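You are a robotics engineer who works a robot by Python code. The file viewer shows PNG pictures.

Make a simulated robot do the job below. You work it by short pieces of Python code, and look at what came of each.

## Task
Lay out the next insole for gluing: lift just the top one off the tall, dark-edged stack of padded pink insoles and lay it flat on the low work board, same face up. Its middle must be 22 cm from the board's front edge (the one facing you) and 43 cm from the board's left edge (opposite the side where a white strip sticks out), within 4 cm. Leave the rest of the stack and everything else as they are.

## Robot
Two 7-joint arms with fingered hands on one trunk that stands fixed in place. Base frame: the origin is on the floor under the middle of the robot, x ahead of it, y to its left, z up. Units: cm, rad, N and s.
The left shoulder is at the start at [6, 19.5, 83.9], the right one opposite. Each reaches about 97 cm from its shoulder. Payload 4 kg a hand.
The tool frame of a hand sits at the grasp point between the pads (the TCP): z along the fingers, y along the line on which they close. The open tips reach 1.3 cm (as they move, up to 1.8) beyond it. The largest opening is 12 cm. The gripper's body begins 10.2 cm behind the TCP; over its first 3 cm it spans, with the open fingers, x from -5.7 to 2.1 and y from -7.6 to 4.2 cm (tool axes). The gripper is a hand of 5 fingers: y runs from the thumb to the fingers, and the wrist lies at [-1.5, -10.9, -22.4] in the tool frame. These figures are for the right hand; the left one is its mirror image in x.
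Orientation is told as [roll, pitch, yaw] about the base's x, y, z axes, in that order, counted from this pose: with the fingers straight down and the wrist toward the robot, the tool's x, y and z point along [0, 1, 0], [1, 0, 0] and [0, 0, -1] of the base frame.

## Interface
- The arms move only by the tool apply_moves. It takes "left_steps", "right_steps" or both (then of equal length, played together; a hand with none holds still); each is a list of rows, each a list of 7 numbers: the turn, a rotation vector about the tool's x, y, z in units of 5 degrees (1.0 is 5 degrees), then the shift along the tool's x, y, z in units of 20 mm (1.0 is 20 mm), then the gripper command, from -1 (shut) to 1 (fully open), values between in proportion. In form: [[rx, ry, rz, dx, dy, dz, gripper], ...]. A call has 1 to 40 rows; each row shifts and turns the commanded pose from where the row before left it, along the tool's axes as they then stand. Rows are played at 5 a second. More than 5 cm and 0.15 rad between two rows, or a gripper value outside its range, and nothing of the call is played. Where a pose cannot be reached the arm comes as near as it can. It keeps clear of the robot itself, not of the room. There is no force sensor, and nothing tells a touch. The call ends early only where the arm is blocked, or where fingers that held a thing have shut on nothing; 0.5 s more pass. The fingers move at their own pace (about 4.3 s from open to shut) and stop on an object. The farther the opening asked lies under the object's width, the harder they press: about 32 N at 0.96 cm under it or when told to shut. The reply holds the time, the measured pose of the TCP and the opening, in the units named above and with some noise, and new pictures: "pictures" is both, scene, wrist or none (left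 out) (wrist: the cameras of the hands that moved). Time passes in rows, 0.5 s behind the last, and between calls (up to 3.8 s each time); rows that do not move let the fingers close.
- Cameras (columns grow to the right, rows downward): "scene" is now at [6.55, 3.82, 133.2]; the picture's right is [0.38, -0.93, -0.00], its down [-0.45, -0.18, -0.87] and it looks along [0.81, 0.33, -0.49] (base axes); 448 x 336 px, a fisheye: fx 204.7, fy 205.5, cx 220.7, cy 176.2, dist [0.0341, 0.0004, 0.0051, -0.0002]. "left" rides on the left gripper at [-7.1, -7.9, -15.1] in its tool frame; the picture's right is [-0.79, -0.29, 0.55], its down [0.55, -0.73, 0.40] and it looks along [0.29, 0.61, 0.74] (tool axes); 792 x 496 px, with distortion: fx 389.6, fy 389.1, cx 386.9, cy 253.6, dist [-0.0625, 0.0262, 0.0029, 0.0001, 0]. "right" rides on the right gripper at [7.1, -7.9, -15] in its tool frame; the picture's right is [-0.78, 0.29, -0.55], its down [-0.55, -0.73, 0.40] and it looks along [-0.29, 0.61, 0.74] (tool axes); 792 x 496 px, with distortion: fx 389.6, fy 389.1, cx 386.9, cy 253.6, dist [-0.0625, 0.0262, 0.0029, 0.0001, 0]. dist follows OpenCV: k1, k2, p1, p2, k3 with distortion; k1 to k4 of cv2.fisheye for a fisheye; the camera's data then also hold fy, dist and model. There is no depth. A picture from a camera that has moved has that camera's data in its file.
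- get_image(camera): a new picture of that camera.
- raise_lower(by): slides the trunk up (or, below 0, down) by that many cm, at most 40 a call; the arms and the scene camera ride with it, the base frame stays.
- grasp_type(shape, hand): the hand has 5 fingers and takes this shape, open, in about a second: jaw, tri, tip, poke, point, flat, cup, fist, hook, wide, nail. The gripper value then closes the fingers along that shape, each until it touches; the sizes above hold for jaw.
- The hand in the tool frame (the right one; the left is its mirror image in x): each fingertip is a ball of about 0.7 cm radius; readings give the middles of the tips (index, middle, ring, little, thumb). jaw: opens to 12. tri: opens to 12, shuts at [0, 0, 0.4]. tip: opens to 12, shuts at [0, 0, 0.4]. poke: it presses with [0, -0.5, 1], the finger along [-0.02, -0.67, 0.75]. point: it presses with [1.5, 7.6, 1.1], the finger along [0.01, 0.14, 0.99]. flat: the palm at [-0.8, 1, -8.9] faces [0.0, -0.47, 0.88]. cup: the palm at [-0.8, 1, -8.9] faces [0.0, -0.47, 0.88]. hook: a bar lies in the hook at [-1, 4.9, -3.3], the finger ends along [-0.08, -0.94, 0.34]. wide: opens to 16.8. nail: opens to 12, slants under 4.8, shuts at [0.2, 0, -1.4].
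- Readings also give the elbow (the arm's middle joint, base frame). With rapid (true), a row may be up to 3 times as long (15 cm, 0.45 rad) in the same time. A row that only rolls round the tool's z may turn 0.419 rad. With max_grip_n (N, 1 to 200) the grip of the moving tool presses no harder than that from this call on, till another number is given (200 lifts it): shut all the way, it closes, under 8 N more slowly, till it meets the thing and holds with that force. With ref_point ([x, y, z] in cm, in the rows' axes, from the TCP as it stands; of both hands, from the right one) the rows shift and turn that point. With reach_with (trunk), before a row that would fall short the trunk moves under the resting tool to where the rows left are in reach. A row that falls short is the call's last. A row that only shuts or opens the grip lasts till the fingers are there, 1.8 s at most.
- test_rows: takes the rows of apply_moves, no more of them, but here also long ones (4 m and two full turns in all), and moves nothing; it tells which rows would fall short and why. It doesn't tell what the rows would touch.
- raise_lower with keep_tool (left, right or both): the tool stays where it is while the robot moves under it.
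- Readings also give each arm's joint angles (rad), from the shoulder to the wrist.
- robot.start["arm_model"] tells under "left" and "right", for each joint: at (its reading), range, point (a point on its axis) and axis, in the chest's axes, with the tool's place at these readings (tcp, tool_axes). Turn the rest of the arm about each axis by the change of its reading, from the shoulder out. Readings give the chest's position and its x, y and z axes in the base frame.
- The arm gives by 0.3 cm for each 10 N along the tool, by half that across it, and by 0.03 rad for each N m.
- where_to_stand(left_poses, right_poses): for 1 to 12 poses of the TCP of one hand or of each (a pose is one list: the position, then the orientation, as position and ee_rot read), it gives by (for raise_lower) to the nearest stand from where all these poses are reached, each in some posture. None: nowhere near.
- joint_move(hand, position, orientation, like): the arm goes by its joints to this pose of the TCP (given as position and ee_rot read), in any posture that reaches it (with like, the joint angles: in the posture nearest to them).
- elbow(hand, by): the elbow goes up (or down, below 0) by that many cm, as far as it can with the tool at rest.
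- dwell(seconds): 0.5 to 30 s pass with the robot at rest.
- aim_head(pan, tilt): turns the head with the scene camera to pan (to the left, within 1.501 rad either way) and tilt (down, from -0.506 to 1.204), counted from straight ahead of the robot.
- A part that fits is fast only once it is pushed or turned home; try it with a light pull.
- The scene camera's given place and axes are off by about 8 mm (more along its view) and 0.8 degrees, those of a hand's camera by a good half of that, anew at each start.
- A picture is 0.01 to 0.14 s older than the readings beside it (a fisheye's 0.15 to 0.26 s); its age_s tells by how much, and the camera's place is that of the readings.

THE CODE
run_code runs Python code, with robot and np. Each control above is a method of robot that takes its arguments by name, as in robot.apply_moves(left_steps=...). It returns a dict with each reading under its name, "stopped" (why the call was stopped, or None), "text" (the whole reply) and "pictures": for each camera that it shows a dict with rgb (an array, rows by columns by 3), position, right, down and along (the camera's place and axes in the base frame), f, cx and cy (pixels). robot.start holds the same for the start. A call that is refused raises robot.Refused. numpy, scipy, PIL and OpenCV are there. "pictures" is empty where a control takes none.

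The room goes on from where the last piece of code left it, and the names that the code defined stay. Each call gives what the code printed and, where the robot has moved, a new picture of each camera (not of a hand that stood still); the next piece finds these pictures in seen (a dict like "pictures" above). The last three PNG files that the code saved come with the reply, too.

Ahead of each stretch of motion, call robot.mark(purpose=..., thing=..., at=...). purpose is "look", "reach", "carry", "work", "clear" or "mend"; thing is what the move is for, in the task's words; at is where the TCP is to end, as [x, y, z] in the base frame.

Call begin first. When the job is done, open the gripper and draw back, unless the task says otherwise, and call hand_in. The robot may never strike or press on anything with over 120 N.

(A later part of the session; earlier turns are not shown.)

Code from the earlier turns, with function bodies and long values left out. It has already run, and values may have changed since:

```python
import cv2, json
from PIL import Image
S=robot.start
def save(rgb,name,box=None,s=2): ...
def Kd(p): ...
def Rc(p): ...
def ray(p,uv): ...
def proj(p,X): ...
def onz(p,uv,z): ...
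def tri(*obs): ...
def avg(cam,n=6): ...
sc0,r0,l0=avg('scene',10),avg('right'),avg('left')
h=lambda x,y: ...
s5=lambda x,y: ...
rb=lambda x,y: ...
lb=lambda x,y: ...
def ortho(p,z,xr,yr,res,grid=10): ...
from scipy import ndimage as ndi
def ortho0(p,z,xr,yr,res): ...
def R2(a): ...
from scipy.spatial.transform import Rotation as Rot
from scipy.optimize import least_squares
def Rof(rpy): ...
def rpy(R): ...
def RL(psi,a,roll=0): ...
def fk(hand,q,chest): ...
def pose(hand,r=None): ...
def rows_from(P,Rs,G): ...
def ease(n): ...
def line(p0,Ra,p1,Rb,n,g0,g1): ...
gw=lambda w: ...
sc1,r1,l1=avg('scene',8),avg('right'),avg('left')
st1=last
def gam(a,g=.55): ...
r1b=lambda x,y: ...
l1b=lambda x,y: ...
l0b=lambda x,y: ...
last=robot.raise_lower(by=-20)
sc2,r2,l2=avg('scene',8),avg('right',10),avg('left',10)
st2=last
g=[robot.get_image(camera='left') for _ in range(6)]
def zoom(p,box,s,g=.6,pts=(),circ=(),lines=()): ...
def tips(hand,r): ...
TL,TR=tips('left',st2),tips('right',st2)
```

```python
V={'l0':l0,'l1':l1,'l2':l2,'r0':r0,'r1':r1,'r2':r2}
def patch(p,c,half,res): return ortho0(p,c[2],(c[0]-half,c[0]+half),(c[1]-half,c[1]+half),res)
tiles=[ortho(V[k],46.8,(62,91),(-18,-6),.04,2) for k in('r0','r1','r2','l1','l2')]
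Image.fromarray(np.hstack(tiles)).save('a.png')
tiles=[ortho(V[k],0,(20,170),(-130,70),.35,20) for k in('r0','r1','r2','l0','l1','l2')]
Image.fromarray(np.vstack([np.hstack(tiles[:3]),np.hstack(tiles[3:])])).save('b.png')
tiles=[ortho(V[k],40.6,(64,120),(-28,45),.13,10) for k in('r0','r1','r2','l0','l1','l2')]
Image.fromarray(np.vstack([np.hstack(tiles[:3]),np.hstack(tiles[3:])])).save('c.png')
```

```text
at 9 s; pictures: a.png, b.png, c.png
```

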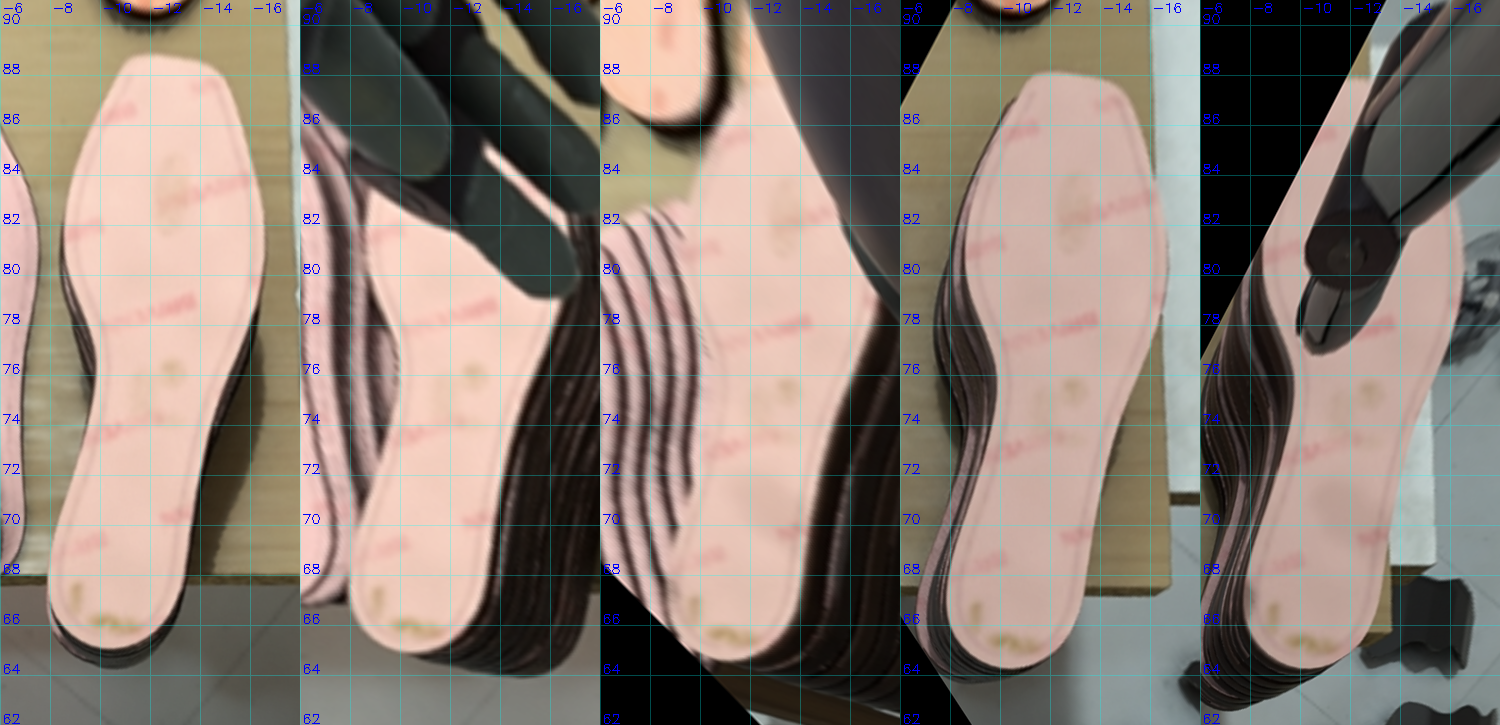

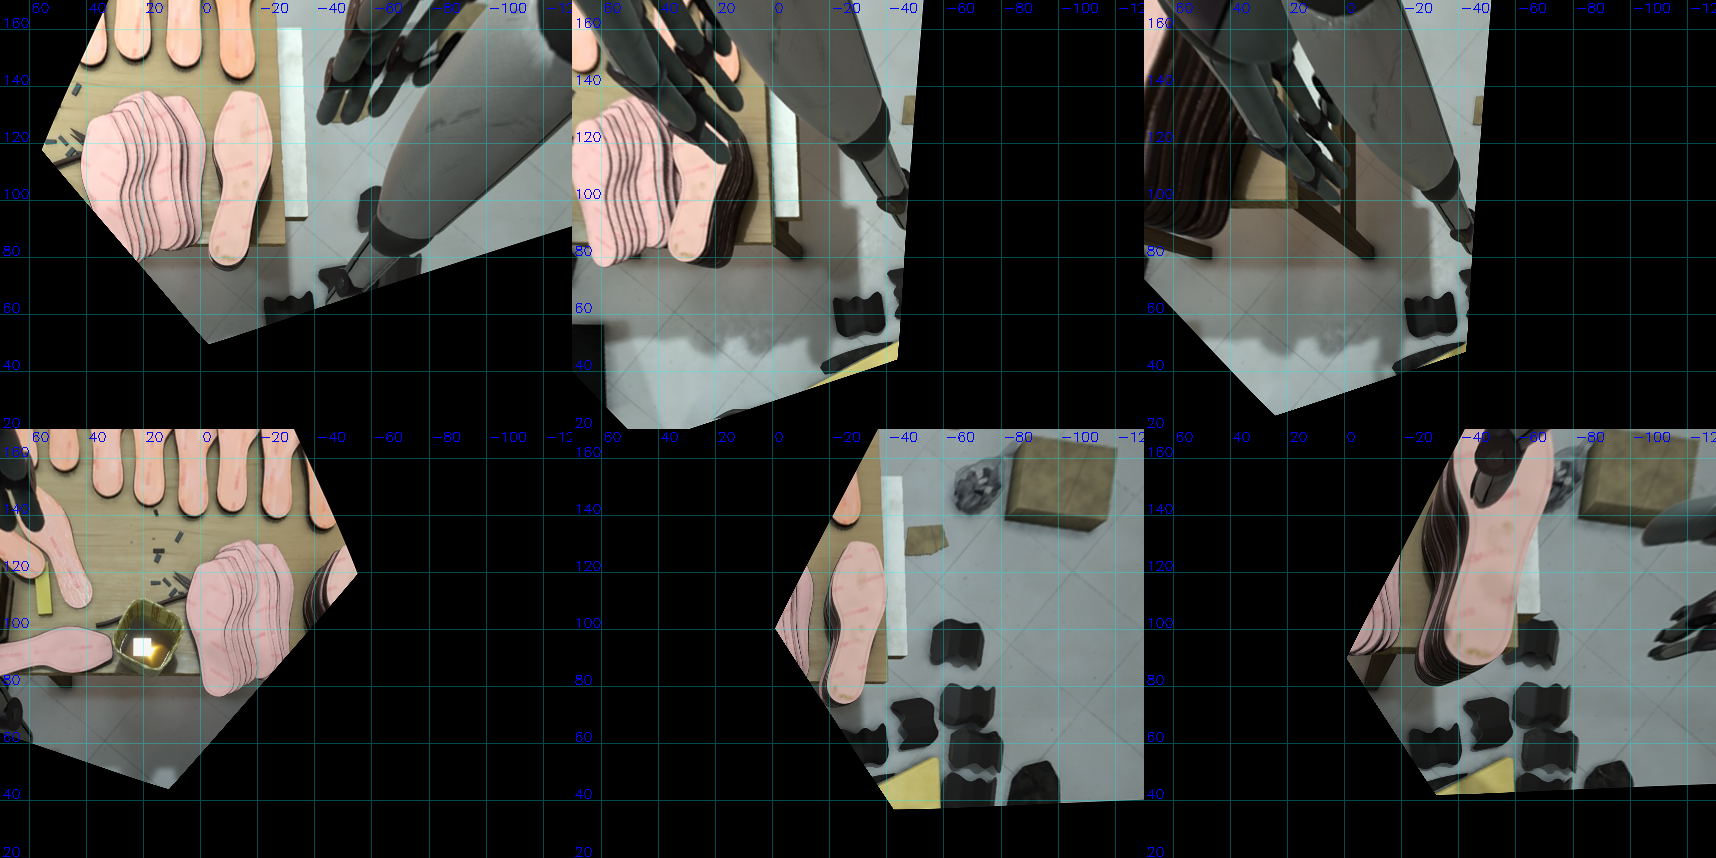

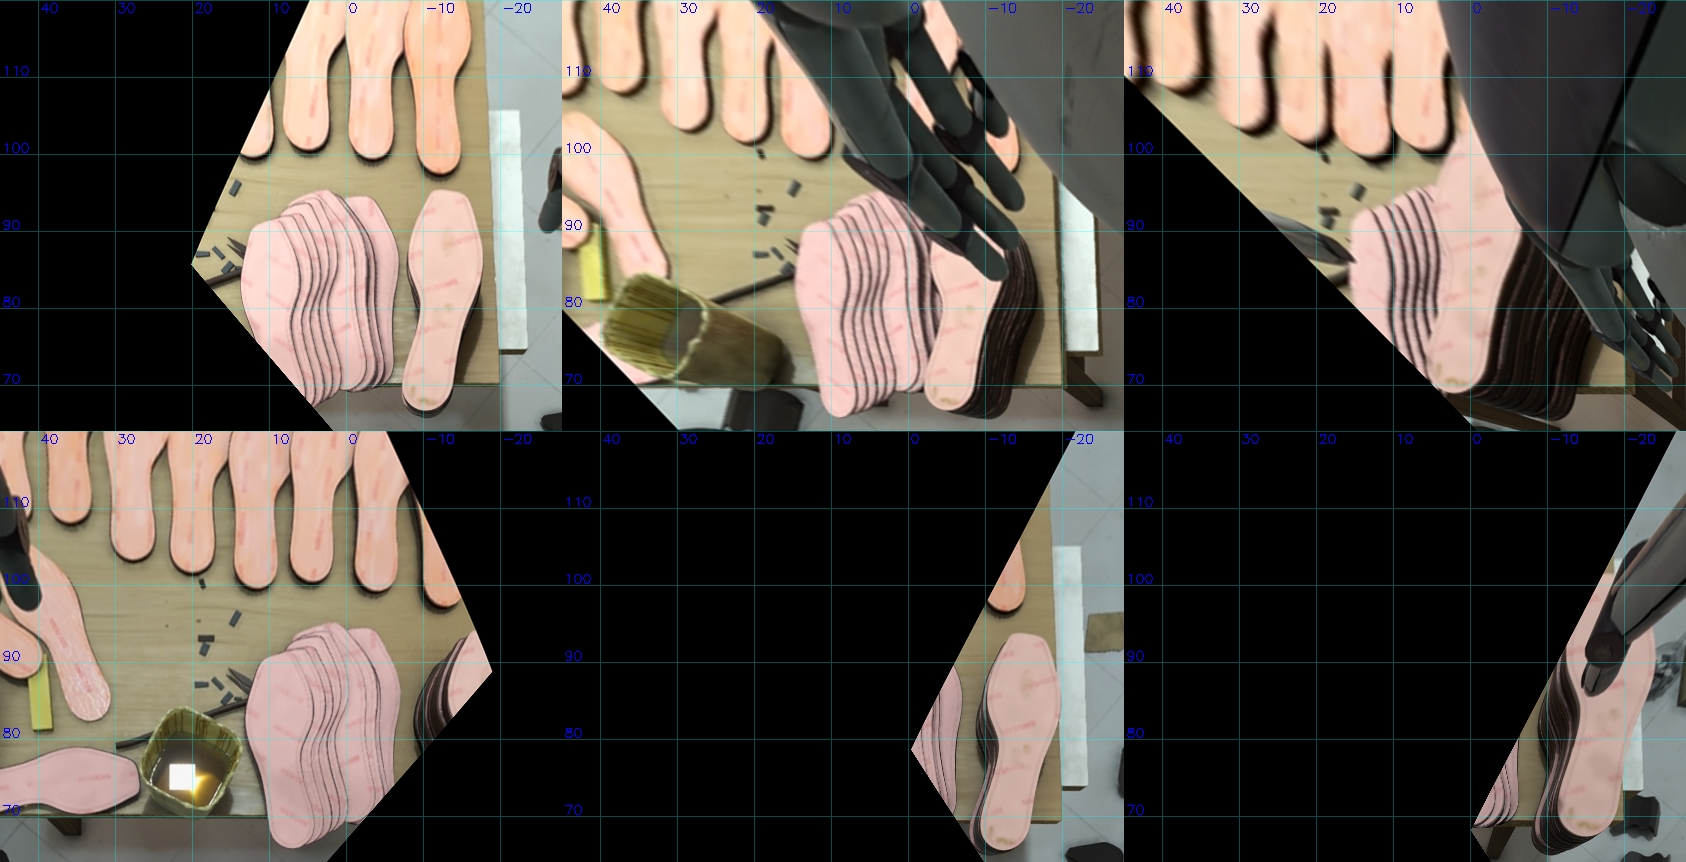

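```python
def match(ref,other,c,half,res,srch,ch='g',off=(0,0)):
    f=lambda im:(im[...,1].astype(np.float32)+im[...,2])/2
    A=f(patch(ref,c,half,res)); c2=(c[0]+off[0],c[1]+off[1],c[2]); B=f(patch(other,c2,half+srch,res))
    M=cv2.matchTemplate(B,A,cv2.TM_CCOEFF_NORMED); _,mx,_,(j,i)=cv2.minMaxLoc(M)
    if i in(0,M.shape[0]-1) or j in(0,M.shape[1]-1): mx=0
    return np.array([c2[0]+srch-i*res,c2[1]+srch-j*res,c[2]]),mx
feats=[ # ref, centre, half, res, search, views, plane
('r0',(76.1,-12.8,46.8),.8,.02,1.2,'r1 r2 l1 l2','top'),
('r0',(67.2,-9.1,46.8),.65,.02,1.1,'r1 r2 l1 l2','top'),
('r0',(66.2,-10.3,46.8),.75,.02,1.1,'r1 r2 l1 l2','top'),
('r0',(78.8,-13.3,46.8),1.,.02,1.2,'r1 r2 l1','top'),
('r0',(69.3,-9.8,46.8),.8,.02,1.1,'r1 r2 l1 l2','top'),
('r0',(70.3,-12.6,46.8),.6,.02,1.1,'r1 r2 l1 l2','top'),
('r0',(73.6,-10.7,46.8),.7,.02,1.1,'r1 r2 l1 l2','top'),
('r0',(81.9,-9.7,46.8),.7,.02,1.2,'l0 l1','top'),
('r0',(86.4,-11.2,46.8),.6,.02,1.2,'l0 l1','top'),
('r0',(95.6,14.5,40.6),2,.05,2,'l0 r1 r2',None),
('l0',(92.5,18.4,40.6),2.2,.05,2,'r1 r2',None),
('l0',(100.2,18.8,40.6),1.1,.05,1.2,'r1',None),
('r0',(87.1,18.2,40.6),1.3,.05,1.2,'l0 r1',None),
('r0',(105.6,-22.5,40.6),1.5,.05,2,'l1',None),
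('r0',(74.8,-23.5,40.6),1,.03,2,'l1 l2 r1',None),
('l1',(127,-56,0),5,.1,5,'',None),
]
obs=[];X0=[];plane=[]
for ref,c,half,res,sr,vs,pl in feats:
    if not vs: continue
    k=len(X0);X0.append(c);plane.append(pl);obs.append((k,ref,proj(V[ref],c)[0],.4));t=[]
    for v in vs.split():
        X,mx=match(V[ref],V[v],c,half,res,sr); t.append((v,(X-c)[:2].round(2).tolist(),round(mx,2)))
        if mx>.72: obs.append((k,v,proj(V[v],X)[0],.5))
    print(c,t)
def enh(im):
    g=im.mean(2).astype(np.float32); d=g-cv2.GaussianBlur(g,(0,0),4); return np.repeat(np.clip(128+d*14,0,255).astype(np.uint8)[...,None],3,2)
E={k:dict(p,rgb=enh(p['rgb'])) for k,p in V.items()}
tiles=[ortho(E[k],0,(30,130),(-110,50),.25,10) for k in('r0','r1','r2','l0','l1','l2')]
Image.fromarray(np.vstack([np.hstack(tiles[:2]),np.hstack(tiles[2:4]),np.hstack(tiles[4:])])).save('a.png')
t=[zoom(l2,(345,240,395,290),10,.8),zoom(l2,(335,50,385,100),10,.8),zoom(l2,(375,140,425,190),10,.8),zoom(r0,(385,205,435,255),10,.8),zoom(l0,(340,200,390,250),10,.6),zoom(r2,(465,0,515,50),10,.8,circ=[(TL[0],.7)])]
Image.fromarray(np.vstack([np.hstack(t[:3]),np.hstack(t[3:])])).save('b.png')
```

```text
(76.1, -12.8, 46.8) [('r1', [-0.14, -0.06], 0.99), ('r2', [-0.74, -0.64], 0.99), ('l1', [-0.74, -0.06], 0.99), ('l2', [-0.86, 0.08], 1.0)]
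(67.2, -9.1, 46.8) [('r1', [-0.16, -0.06], 0.99), ('r2', [-0.5, -0.72], 0.93), ('l1', [-0.76, 0.02], 1.0), ('l2', [-0.8, 0.12], 0.99)]
(66.2, -10.3, 46.8) [('r1', [-0.16, -0.06], 1.0), ('r2', [-0.5, -0.72], 1.0), ('l1', [-0.78, 0.02], 1.0), ('l2', [-0.8, 0.14], 1.0)]
(78.8, -13.3, 46.8) [('r1', [-0.14, -0.06], 0.99), ('r2', [-0.8, -0.62], 0.99), ('l1', [-0.72, -0.08], 1.0)]
(69.3, -9.8, 46.8) [('r1', [-0.14, -0.08], 0.99), ('r2', [-0.56, -0.72], 0.99), ('l1', [-0.76, 0.0], 0.99), ('l2', [-0.82, 0.12], 0.99)]
(70.3, -12.6, 46.8) [('r1', [-0.16, -0.08], 1.0), ('r2', [-0.58, -0.68], 0.96), ('l1', [-0.78, -0.02], 1.0), ('l2', [-0.82, 0.1], 0.98)]
(73.6, -10.7, 46.8) [('r1', [-0.14, -0.08], 0.99), ('r2', [-0.68, -0.68], 0.97), ('l1', [-0.74, -0.02], 1.0), ('l2', [-0.84, 0.08], 0.99)]
(81.9, -9.7, 46.8) [('l0', [-0.06, 0.06], 0.99), ('l1', [-0.7, -0.06], 0.99)]
(86.4, -11.2, 46.8) [('l0', [-0.04, 0.02], 1.0), ('l1', [-0.7, -0.1], 1.0)]
(95.6, 14.5, 40.6) [('l0', [-0.95, -1.6], 0.72), ('r1', [-1.2, -1.35], 0.77), ('r2', [-1.7, -1.65], 0.72)]
(92.5, 18.4, 40.6) [('r1', [-0.15, 0.3], 0.95), ('r2', [-0.55, -0.05], 0.88)]
(100.2, 18.8, 40.6) [('r1', [-0.15, 0.4], 0.94)]
(87.1, 18.2, 40.6) [('l0', [0.05, 0.15], 0.69), ('r1', [-0.05, 0.45], 0.68)]
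(105.6, -22.5, 40.6) [('l1', [-0.65, 0.1], 0.99)]
(74.8, -23.5, 40.6) [('l1', [-0.76, 0.5], 0.91), ('l2', [-1.3, 1.28], 0.83), ('r1', [-0.31, -1.12], 0.67)]
at 9 s; pictures: a.png, b.png
```

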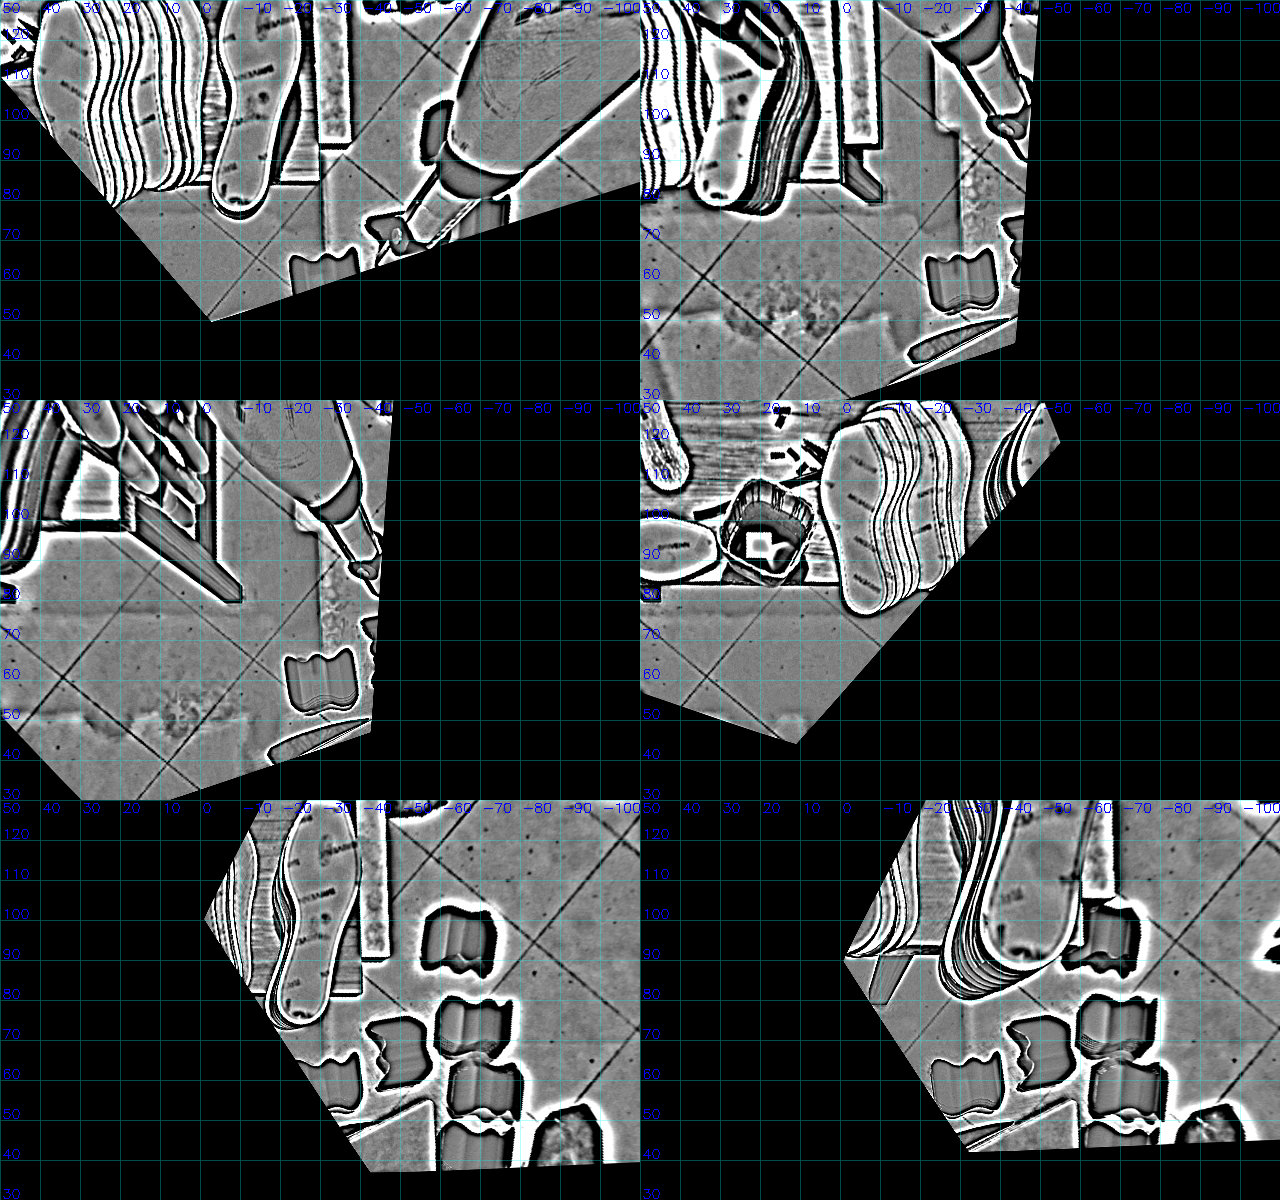

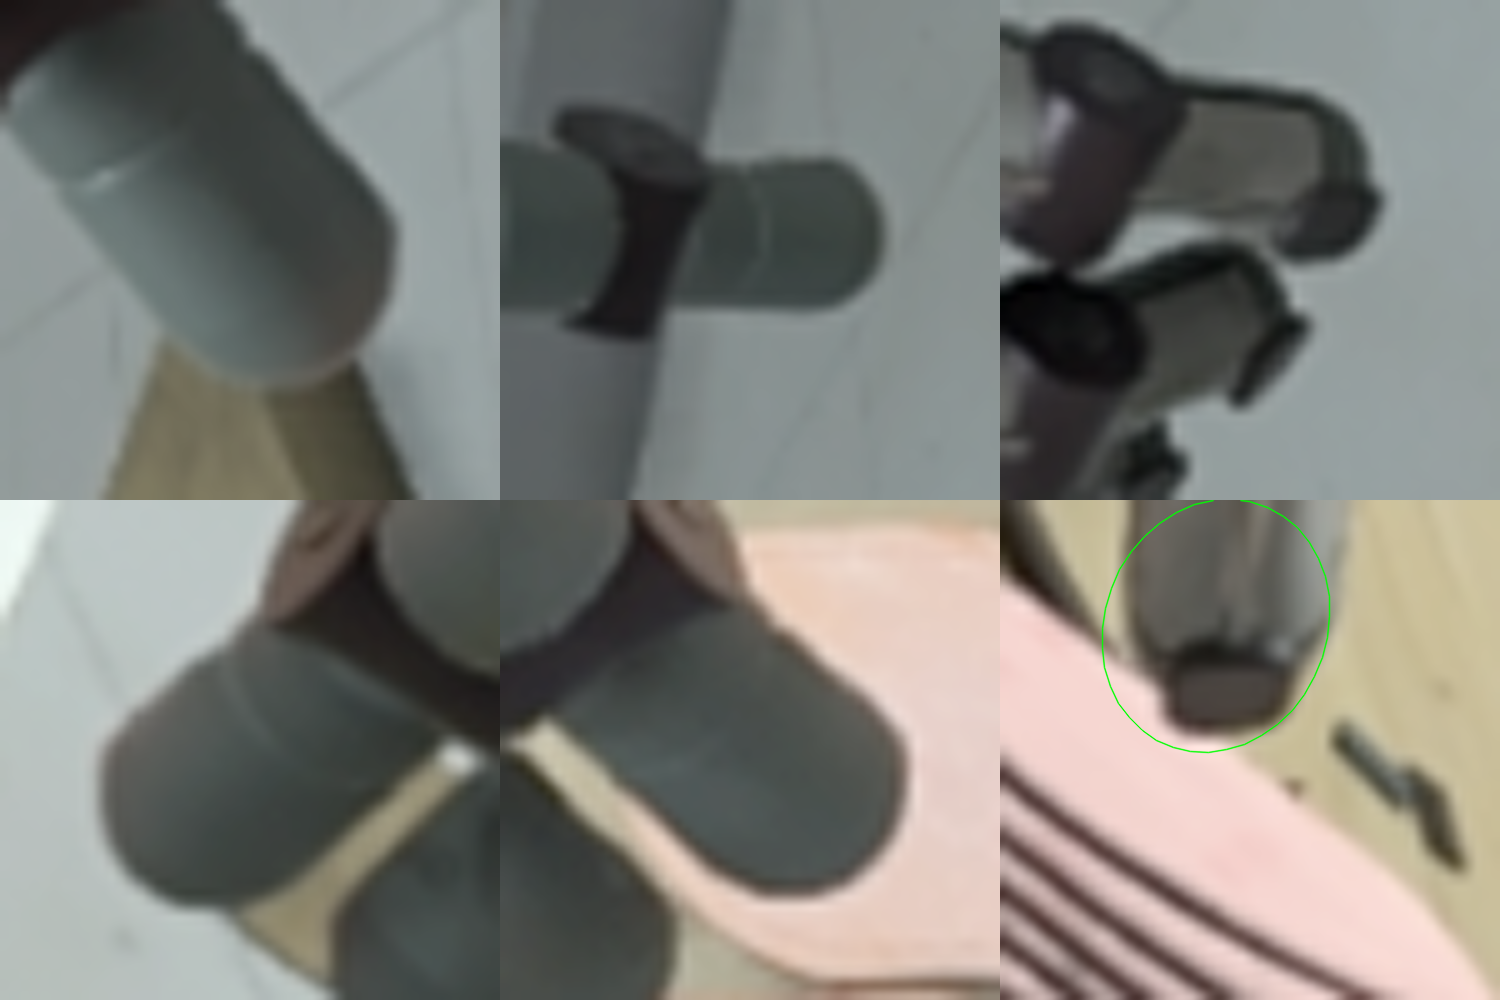

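```python
obs=[o for o in obs if o[0] not in(9,12,14)]
def add(c,pl,lst,s=.6):
    k=len(X0);X0.append(c);plane.append(pl)
    for v,uv in lst: obs.append((k,v,np.array(uv,float),s))
for ref,c,vs in[('r1',(65.5,-13.8,0),'r0 r2'),('r1',(61,34.2,0),'r2 l0'),('r1',(39.5,8.2,0),'r2'),('r0',(117.7,-57,0),'l1'),('l1',(94.5,-83.5,0),'l2'),('l1',(120.5,-105,0),'l2')]:
    lst=[(ref,proj(V[ref],c)[0])]
    for v in vs.split():
        X,mx=match(E[ref],E[v],c,3.5,.07,2.8); print(c,v,(X-c).round(2),round(mx,2))
        if mx>.6: lst.append((v,proj(V[v],X)[0]))
    add(c,'floor',lst,.5)
add((95.4,14.5,40.7),None,[('l0',h(1032,285)),('r1',r1b(766,528)),('r0',h(271,18)),('r2',(300+896.5/4-.5,220.5/4-.5))],.7)
add((87,18.8,40.7),None,[('l0',h(1039,392)),('r1',r1b(616,390)),('r0',h(60,15))],.7)
add((70,-19.9,40.5),None,[('r0',rb(655,933)),('r1',r1b(212,1070)),('l1',l1b(484,85)),('l2',(440+296.5/6-.5,240+31.5/6-.5)),('r2',(300+400.5/4-.5,712.5/4-.5))],.9)
ST={'l0':S,'r0':S,'l1':st1,'r1':st1,'l2':st2,'r2':st2}
tipobs=[('l2','l2',0,(371.75,265.35),1.5),('l2','r2',4,(365.55,73.05),1.2),('r0','r0',0,(405.75,234.05),1.5),('l0','l0',0,(368.85,227.75),1.5),('r2','l2',0,(488,9.5),2.5)]
def corr(p,m,n=np.zeros(6)):
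    R=Rc(p); q=dict(p); q['position']=p['position']+R@m[3:]+n[3:]
    R=Rot.from_rotvec(n[:3]).as_matrix()@R@Rot.from_rotvec(m[:3]).as_matrix(); q['right'],q['down'],q['along']=R.T; return q
def BA(usetips=True):
    names=list(V); nv=len(names); Xi=np.array(X0,float)
    def un(x): return x[:12].reshape(2,6),x[12:12+6*nv].reshape(nv,6),x[12+6*nv],x[13+6*nv:].reshape(-1,3)
    def cams(x):
        m,n,_,_=un(x); return {k:corr(V[k],m[int(k[0]=='r')],n[i]) for i,k in enumerate(names)}
    def f(x):
        m,n,zt,X=un(x); C=cams(x); r=[]
        for k,v,uv,s in obs: r+=list((proj(C[v],X[k])[0]-uv)/s)
        for v,w,i,uv,s in tipobs:
            T=tips('left' if w[0]=='l' else 'right',ST[w])[i]; nn=n[names.index(w)]
            T=T+nn[3:]+np.cross(nn[:3],T-V[w]['position'])
            r+=list((proj(C[v],T)[0]-uv)/s*(1 if usetips else .01))
        for k,pl in enumerate(plane):
            if pl=='top': r.append((X[k,2]-zt)/.03)
            if pl=='floor': r.append(X[k,2]/.05)
        r+=list(((X-Xi)/20).ravel())
        r+=list((m/([.006]*3+[.35]*3)).ravel())+list((n/([.0015]*3+[.06]*3)).ravel())
        return np.array(r)
    so=least_squares(f,np.r_[np.zeros(12+6*nv),46.8,Xi.ravel()],x_scale='jac',loss='soft_l1',f_scale=2)
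    m,n,zt,X=un(so.x); sg=np.sqrt(np.diag(np.linalg.inv(so.jac.T@so.jac)))
    print('cost',round(so.cost,1),'zt',round(zt,3),'+-',round(sg[12+6*nv],3)); print('mount deg',np.degrees(m[:,:3]),'cm',m[:,3:]); print('noise',n[:,3:].round(2).tolist())
    print('tip res',so.fun[2*len(obs):2*len(obs)+2*len(tipobs)]*(1 if usetips else 100))
    return m,cams(so.x),zt,X
BA(False); M,C,zt,X=BA(True); print(X)
```

```text
(65.5, -13.8, 0) r0 [ 0.35 -0.56  0.  ] 0.95
(65.5, -13.8, 0) r2 [-0.14  0.07  0.  ] 0.97
(61, 34.2, 0) r2 [-0.21  0.14  0.  ] 0.98
(61, 34.2, 0) l0 [ 0.   -0.77  0.  ] 0.89
(39.5, 8.2, 0) r2 [-0.14  0.07  0.  ] 0.97
(117.7, -57, 0) l1 [-1.33 -0.42  0.  ] 0.98
(94.5, -83.5, 0) l2 [ 0.21 -0.49  0.  ] 0.97
(120.5, -105, 0) l2 [ 0.35 -0.63  0.  ] 0.94
cost 7.6 zt 46.196 +- 0.16
mount deg [[-0.26  0.03 -0.18]
 [-0.21 -0.15 -0.09]] cm [[ 0.18  0.34  0.18]
 [-0.11  0.15 -0.25]]
noise [[0.01, -0.0, 0.01], [0.04, 0.01, 0.01], [-0.02, -0.0, -0.03], [-0.01, -0.02, -0.01], [-0.01, 0.04, -0.0], [-0.01, -0.03, 0.01]]
tip res [ 1.45  1.72  1.52  0.21 -0.67  0.14  1.57 -0.77 -0.31  0.36]
cost 9.7 zt 46.106 +- 0.064
mount deg [[-0.24  0.03 -0.16]
 [-0.21 -0.15 -0.07]] cm [[ 0.29  0.37  0.26]
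 [-0.17  0.17 -0.14]]
noise [[0.02, 0.01, 0.0], [0.03, 0.01, 0.01], [-0.02, -0.01, -0.02], [-0.02, -0.02, -0.01], [-0.01, 0.04, -0.0], [0.0, -0.03, 0.02]]
tip res [ 0.08  1.46  0.52 -0.09  0.09 -0.14  0.27 -1.11  0.14 -0.12]
[[  75.98  -12.77   46.11]
 [  66.95   -9.     46.11]
 [  65.94  -10.22   46.1 ]
 [  78.71  -13.27   46.11]
 [  69.09   -9.72   46.1 ]
 [  70.1   -12.57   46.11]
 [  73.44  -10.63   46.11]
 [  81.85   -9.62   46.11]
 [  86.4   -11.14   46.11]
 [  95.6    14.5    40.6 ]
 [  92.2    18.61   40.07]
 [  99.86   19.04   40.1 ]
 [  87.1    18.2    40.6 ]
 [ 107.47  -22.99   38.5 ]
 [  74.8   -23.5    40.6 ]
 [  65.11  -14.31   -0.  ]
 [  60.56   33.39    0.  ]
 [  39.18    7.6    -0.  ]
 [ 116.71  -56.71    0.  ]
 [  95.1   -82.86    0.  ]
 [ 121.08 -104.1     0.  ]
 [  95.32   14.69   40.12]
 [  86.73   19.02   40.1 ]
 [  70.07  -19.93   39.84]]
at 9 s; pictures: none, as the robot has not moved
```

```python
im=ortho0(C['r0'],zt,(60,94),(-22,-2),.025).astype(int)
m=(im[...,0]>165)&(im[...,0]-im[...,1]>22)
lab,_=ndi.label(ndi.binary_opening(m,iterations=4)); m=ndi.binary_fill_holes(lab==lab[int(14/.025),int(10/.025)])
c=max(cv2.findContours(m.astype(np.uint8),cv2.RETR_EXTERNAL,cv2.CHAIN_APPROX_NONE)[0],key=len)[:,0]
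outl=ndi.gaussian_filter1d(np.c_[94-c[:,1]*.025,-2-c[:,0]*.025],6,axis=0,mode='wrap')[::4]
rr,cc=np.nonzero(m); cen=np.array([94-rr.mean()*.025,-2-cc.mean()*.025]); print('centroid',cen,'bbox',outl.min(0),outl.max(0))
for x in np.arange(68,78,.5):
    row=np.nonzero(m[int(round((94-x)/.025))])[0]; print(x,round(-2-row.min()*.025,2),round(-2-row.max()*.025,2),round(np.ptp(row)*.025,2))
def unwrap(p,sel,res=.02):
    o=outl[sel]; d=np.r_[0,np.cumsum(np.linalg.norm(np.diff(o,axis=0),axis=1))]; s=np.arange(0,d[-1],res)
    xy=np.c_[np.interp(s,d,o[:,0]),np.interp(s,d,o[:,1])]; zs=np.arange(zt+.6,zt-7,-res)
    P=np.array([[*a,z] for z in zs for a in xy]); uv=proj(p,P).astype(np.float32).reshape(len(zs),len(xy),2)
    im=cv2.remap(gam(p['rgb'],.5),uv[...,0],uv[...,1],cv2.INTER_CUBIC).copy()
    for j in range(0,len(xy),100):
        cv2.putText(im,'%.1f,%.1f'%tuple(xy[j]),(j,12),0,.38,(0,0,255),1)
        for dz in np.arange(0,7,.5): r=int(round((.6+dz)/res)); cv2.line(im,(j,r),(j+8,r),(0,255,0),1)
    return im
i0=np.argmin(outl[:,0]); outl=np.roll(outl,len(outl)//2-i0,0)
sel=outl[:,0]<77.5
Image.fromarray(np.vstack([unwrap(C['l2'],sel),unwrap(C['r2'],sel),unwrap(C['r1'],sel)])).save('a.png')
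Image.fromarray(np.hstack([ortho(dict(C[k],rgb=gam(C[k]['rgb'],.6)),zt,(63,80),(-17,-7),.02,1) for k in('r0','l1','l2')])).save('b.png')
```

```text
centroid [ 77.63 -12.03] bbox [ 64.83 -16.61] [88.97 -7.77]
68.0 -7.8 -13.32 5.52
68.5 -7.85 -13.4 5.55
69.0 -7.98 -13.48 5.5
69.5 -8.07 -13.52 5.45
70.0 -8.2 -13.62 5.43
70.5 -8.35 -13.68 5.32
71.0 -8.55 -13.78 5.22
71.5 -8.73 -13.85 5.12
72.0 -8.85 -13.98 5.12
72.5 -9.0 -14.08 5.08
73.0 -9.15 -14.18 5.03
73.5 -9.32 -14.3 4.98
74.0 -9.43 -14.45 5.03
74.5 -9.55 -14.6 5.05
75.0 -9.65 -14.78 5.12
75.5 -9.73 -14.95 5.22
76.0 -9.78 -15.15 5.38
76.5 -9.78 -15.38 5.6
77.0 -9.7 -15.58 5.88
77.5 -9.55 -15.78 6.22
at 9 s; pictures: a.png, b.png
```

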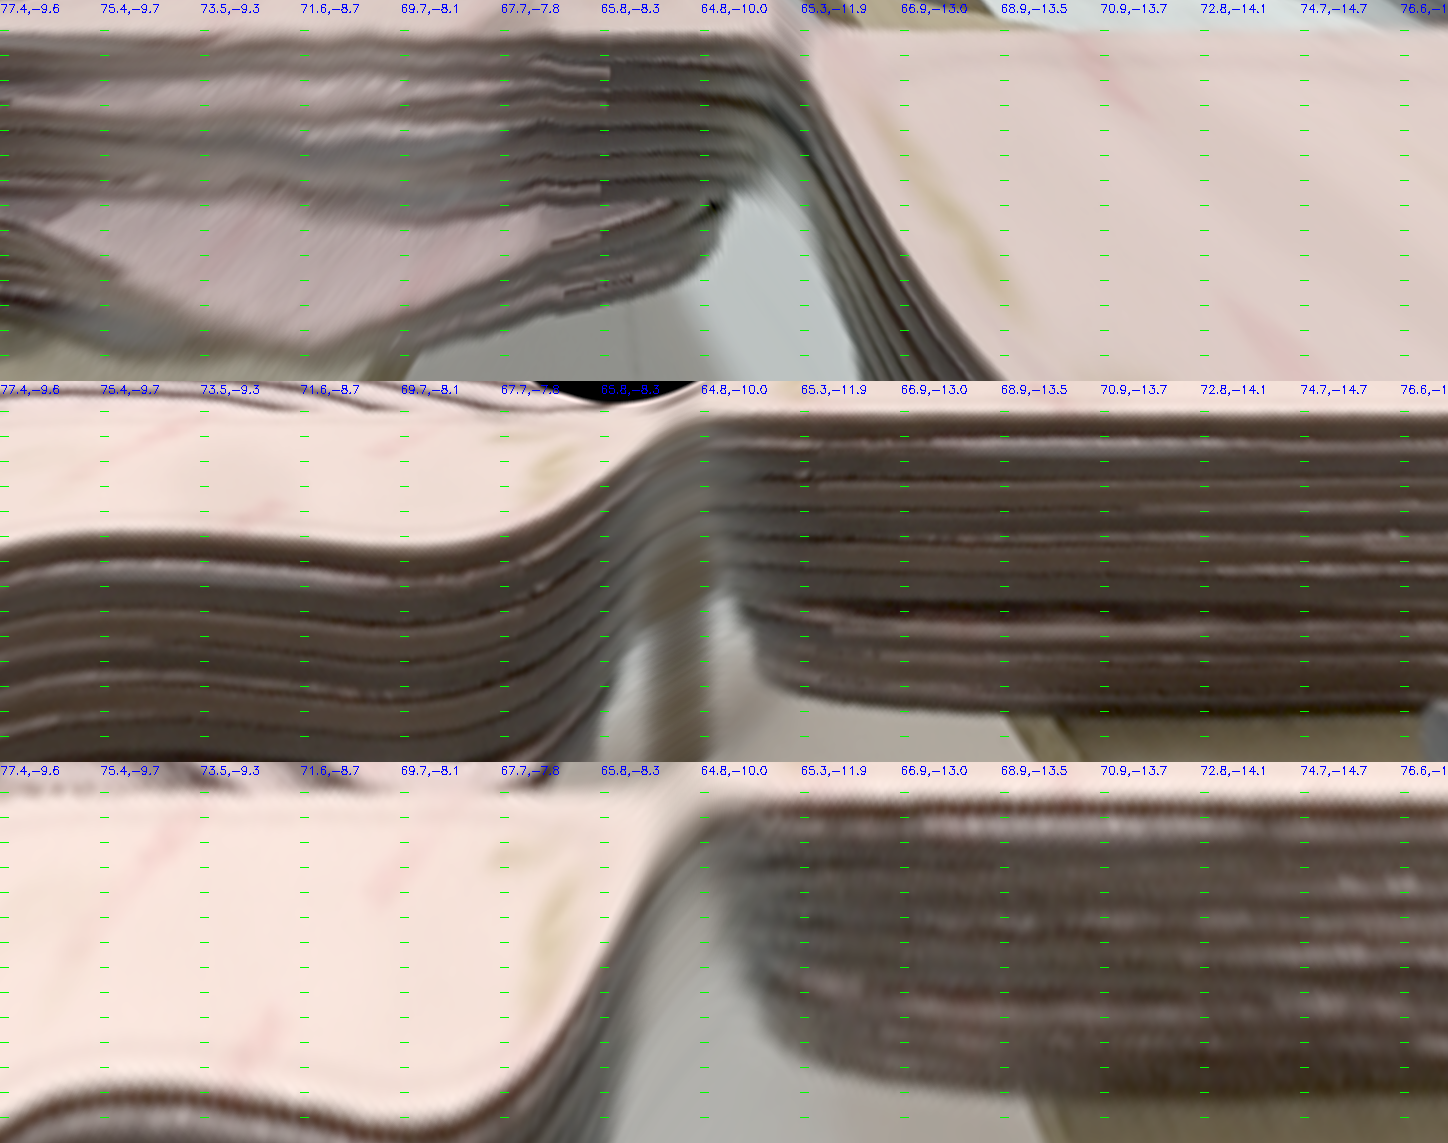

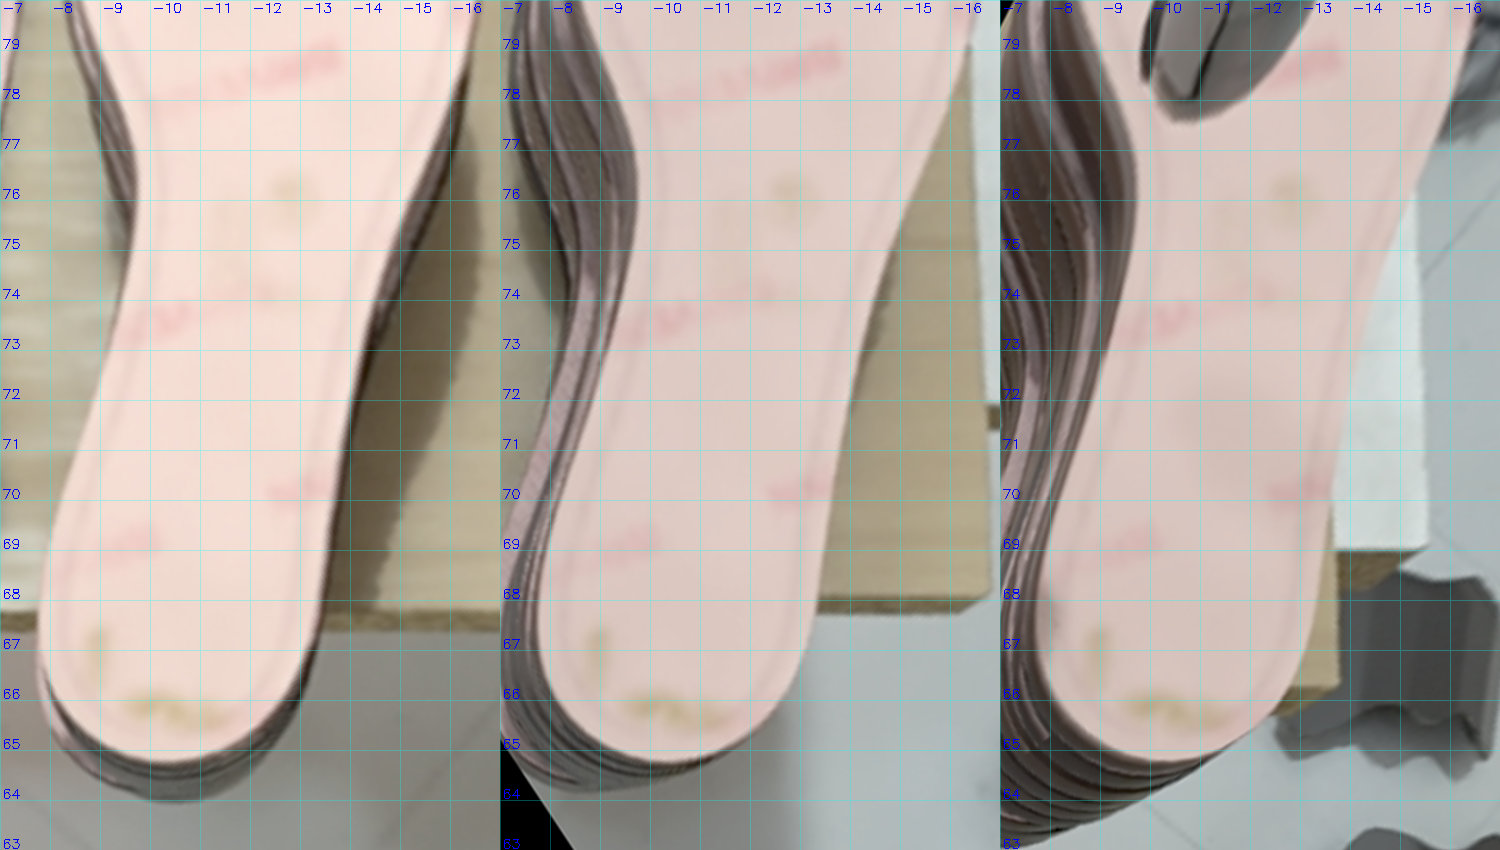

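```python
zb=39.95
print('FL',onz(C['l0'],[(240+360/9-.5,400+548/9-.5),(240+298/9-.5,400+215/9-.5)],zb))
print('front',onz(C['l0'],[h(1325,507),h(1220,567),h(1060,653),h(850,775)],zb))
print('bowl',tri((C['l0'],l0b(712,200)),(C['r1'],r1b(492,225))),tri((C['l0'],l0b(762,370)),(C['r1'],r1b(402,160))))
rim=onz(C['l0'],[l0b(*a) for a in[(195,480),(205,590),(230,660),(300,705),(620,690),(750,620),(793,490),(745,230),(680,175),(400,198),(270,235),(205,310)]],46.7); print(rim)
imo=ortho0(C['l0'],zb+.15,(66,114),(8,50),.045); ii=imo.astype(int)
ob=((ii[...,0]-ii[...,1]>25)&(ii[...,0]>180))|(ii.sum(2)<270)
ob=ndi.binary_opening(ndi.binary_closing(ob,iterations=4),iterations=3).astype(np.uint8)
ob[650:1000,510:815]=0
px=lambda q:np.c_[(50-q[:,1])/.045,(114-q[:,0])/.045].astype(np.int32)
rod=onz(C['l0'],[l0b(45,612),l0b(188,455),l0b(415,188),l0b(575,10)],zb+.4); print('rod',rod, onz(C['r1'],[r1b(505,250),r1b(540,345),r1b(570,420)],zb+.4))
cv2.polylines(ob,[px(rod)],False,1,19); cv2.fillPoly(ob,[px(rim)],1); ob=ob>0
sd=(ndi.distance_transform_edt(~ob)-ndi.distance_transform_edt(ob))*.045
mid=np.array([76.9,-11.95]); res=[]
for a in range(22,44,2):
    o=(outl[::3]-mid)@R2(a).T; best=(-9,)
    for x in np.arange(91,94.6,.1):
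        for y in np.arange(25,30,.1):
            k=px(o+[x,y]); v=sd[k[:,1],k[:,0]].min()
            if v>best[0]: best=(v,a,x,y)
    res.append(best); print(np.round(best,2))
b=max(res); v=imo.copy(); v[ob]=v[ob]*.7; cv2.polylines(v,[px((outl-mid)@R2(b[1]).T+b[2:])],True,(0,0,255),2); Image.fromarray(v).save('a.png')
for lean in(35,37,39):
  for bb in res[4:8:1]:
    G=np.array([72.8,-11.62,46.3]); Rg=RL(-14,lean,-1.8); Pp=np.r_[R2(bb[1])@(G[:2]-mid)+bb[2:],40.8]; Rp=RL(-14+bb[1],lean,-1.8)
    p0,Ra=pose('left')
    rows=rows_from([p0,G,G+[0,0,6],Pp+[-1,0,9],Pp+[0,0,4],Pp],[Ra,Rg,Rg,Rp,Rp,Rp],[0]*6)
    t=robot.test_rows(left_steps=rows)['text'].split('\n')[0]; w=Pp+Rp@[1.5,-10.9,-22.4]
    print(lean,bb[1],np.linalg.norm(w-[6.05,19.4,64]).round(1),'cam',Pp+Rp@[-7.1,-7.9,-15.1],t)
```

```text
FL [[70.44 69.47 39.95]
 [76.34 69.96 39.95]]
front [[69.87 10.76 39.95]
 [69.85 16.96 39.95]
 [70.07 27.08 39.95]
 [69.76 42.62 39.95]]
bowl (array([75.47, 14.97, 46.81]), [0.32, 0.32]) (array([71.85, 16.22, 46.78]), [0.02, 0.02])
[[75.93 25.25 46.7 ]
 [73.85 26.16 46.7 ]
 [72.39 26.42 46.7 ]
 [70.95 25.77 46.7 ]
 [68.3  21.16 46.7 ]
 [68.24 18.85 46.7 ]
 [69.79 17.05 46.7 ]
 [74.32 14.92 46.7 ]
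 [75.93 15.12 46.7 ]
 [78.74 19.17 46.7 ]
 [79.64 21.52 46.7 ]
 [79.01 23.35 46.7 ]]
rod [[78.69 29.99 40.35]
 [80.13 25.52 40.35]
 [82.76 18.26 40.35]
 [84.38 13.29 40.35]] [[80.59 24.58 40.35]
 [82.38 19.16 40.35]
 [83.87 15.16 40.35]]
[ 0.04 22.   92.3  29.2 ]
[ 0.09 24.   92.4  29.  ]
[ 0.09 26.   92.5  28.7 ]
[ 0.16 28.   92.7  28.5 ]
[ 0.19 30.   92.8  28.3 ]
[ 0.22 32.   92.9  28.1 ]
[ 0.26 34.   93.   27.8 ]
[ 0.3 36.  93.1 27.6]
[ 0.34 38.   93.3  27.4 ]
[ 0.27 40.   93.6  27.4 ]
[ 0.06 42.   94.3  27.7 ]
35 30 70.4 cam [72.92 30.39 48.84] every row is in reach
35 32 70.2 cam [72.96 29.49 48.84] every row is in reach
35 34 69.9 cam [73.02 28.49 48.84] every row is in reach
35 36 69.7 cam [73.11 27.6  48.84] every row is in reach
37 30 69.8 cam [72.65 30.29 48.33] every row is in reach
37 32 69.5 cam [72.7  29.39 48.33] every row is in reach
37 34 69.3 cam [72.76 28.38 48.33] every row is in reach
37 36 69.1 cam [72.86 27.48 48.33] every row is in reach
39 30 69.2 cam [72.41 30.21 47.81] every row is in reach
39 32 68.9 cam [72.45 29.29 47.81] every row is in reach
39 34 68.7 cam [72.52 28.28 47.81] every row is in reach
39 36 68.5 cam [72.62 27.36 47.81] every row is in reach
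at 9 s; pictures: scene, a.png
```

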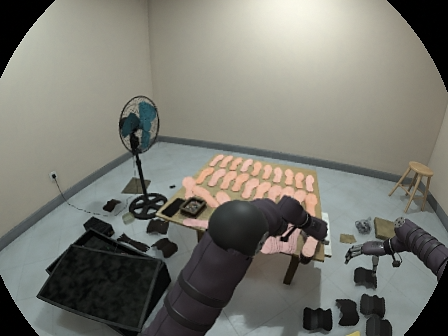

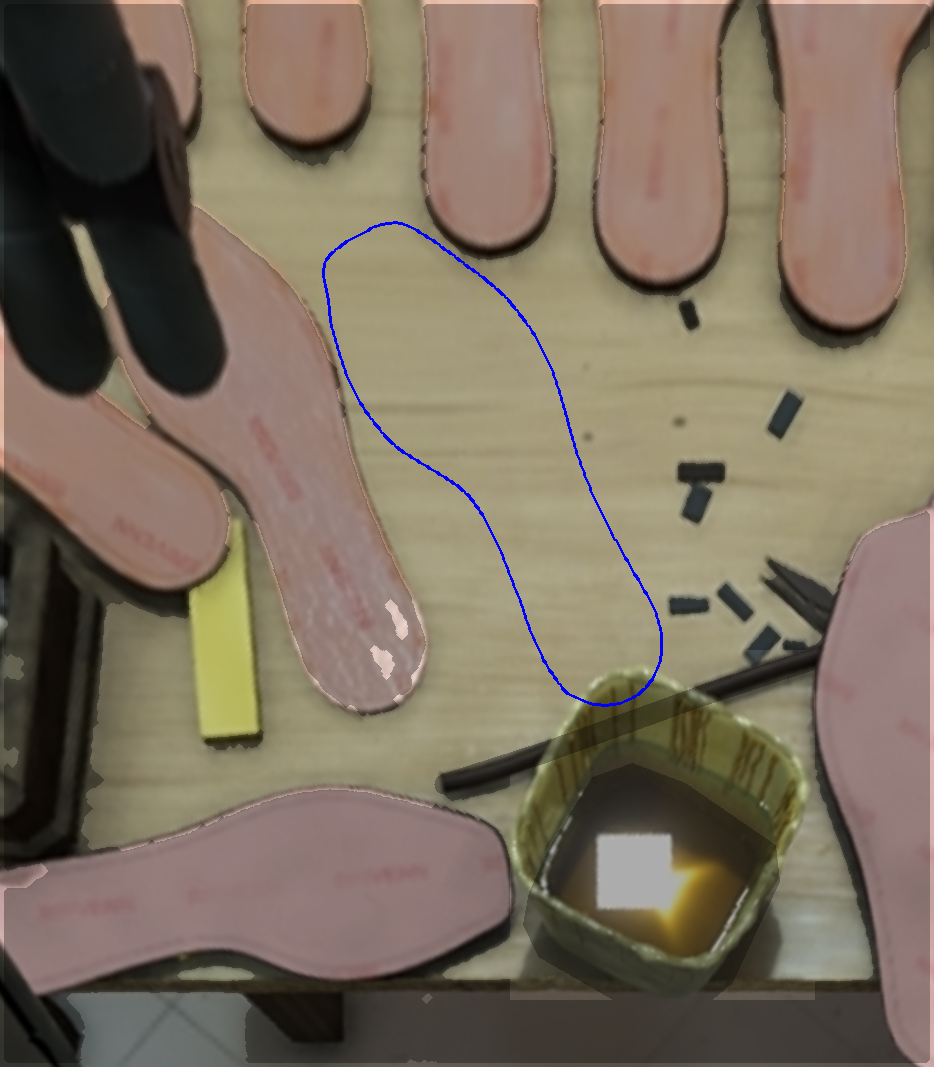

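```python
tgt=np.array([91.85,27.2]); allr=[]
gx,gy=np.meshgrid(np.arange(-3,3.01,.15),np.arange(-3,3.01,.15)); gs=np.c_[gx.ravel(),gy.ravel()]; gs=gs[np.linalg.norm(gs,axis=1)<3]+tgt
for a in range(-180,180,3):
    o=(outl[::4]-mid)@R2(a).T; q=(o[None]+gs[:,None]).reshape(-1,2); k=px(q)
    v=sd[k[:,1],k[:,0]].reshape(len(gs),-1).min(1); i=v.argmax(); allr.append((v[i],a,*gs[i]))
print(np.array(sorted(allr,reverse=True)[:14]))
for lean in(31,32,33):
  for bb in res[5:9]:
    G=np.array([72.8,-11.62,46.3]); Rg=RL(-14,lean,-1.8); Pp=np.r_[R2(bb[1])@(G[:2]-mid)+bb[2:],40.8]; Rp=RL(-14+bb[1],lean,-1.8)
    p0,Ra=pose('left')
    rows=rows_from([p0,G,G+[0,0,6],Pp+[-1,0,9],Pp+[0,0,4],Pp],[Ra,Rg,Rg,Rp,Rp,Rp],[0]*6)
    t=robot.test_rows(left_steps=rows)['text'].split('\n')[0]; w=Pp+Rp@[1.5,-10.9,-22.4]
    print(lean,bb[1],np.linalg.norm(w-[6.05,19.4,64]).round(1),'cam',Pp+Rp@[-7.1,-7.9,-15.1],t)
save(sc2['rgb'],'a.png',(260,185,440,295),7)
```

```text
[[   0.77 -144.     93.05   28.7 ]
 [   0.73 -141.     93.95   28.7 ]
 [   0.59 -147.     92.75   28.85]
 [   0.32   39.     93.2    27.2 ]
 [   0.32 -132.     92.9    26.9 ]
 [   0.3  -138.     94.1    28.7 ]
 [   0.3  -150.     92.6    29.  ]
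 [   0.28   48.     93.5    26.3 ]
 [   0.27   36.     93.2    27.65]
 [   0.27 -135.     92.9    26.45]
 [   0.24   45.     93.35   25.85]
 [   0.22   33.     93.05   27.95]
 [   0.13   30.     92.75   28.25]
 [   0.13   27.     92.75   28.7 ]]
31 32 71.5 cam [73.53 29.71 49.83] every row is in reach
31 34 71.2 cam [73.59 28.73 49.83] every row is in reach
31 36 71.0 cam [73.67 27.86 49.83] every row is in reach
31 38 70.9 cam [73.87 26.98 49.83] every row is in reach
32 32 71.2 cam [73.38 29.65 49.59] every row is in reach
32 34 70.9 cam [73.44 28.67 49.59] every row is in reach
32 36 70.7 cam [73.52 27.79 49.59] every row is in reach
32 38 70.6 cam [73.73 26.91 49.59] every row is in reach
33 32 70.8 cam [73.24 29.6  49.34] every row is in reach
33 34 70.6 cam [73.3  28.61 49.34] every row is in reach
33 36 70.3 cam [73.38 27.72 49.34] every row is in reach
33 38 70.2 cam [73.59 26.83 49.34] every row is in reach
at 9 s; pictures: scene, a.png
```

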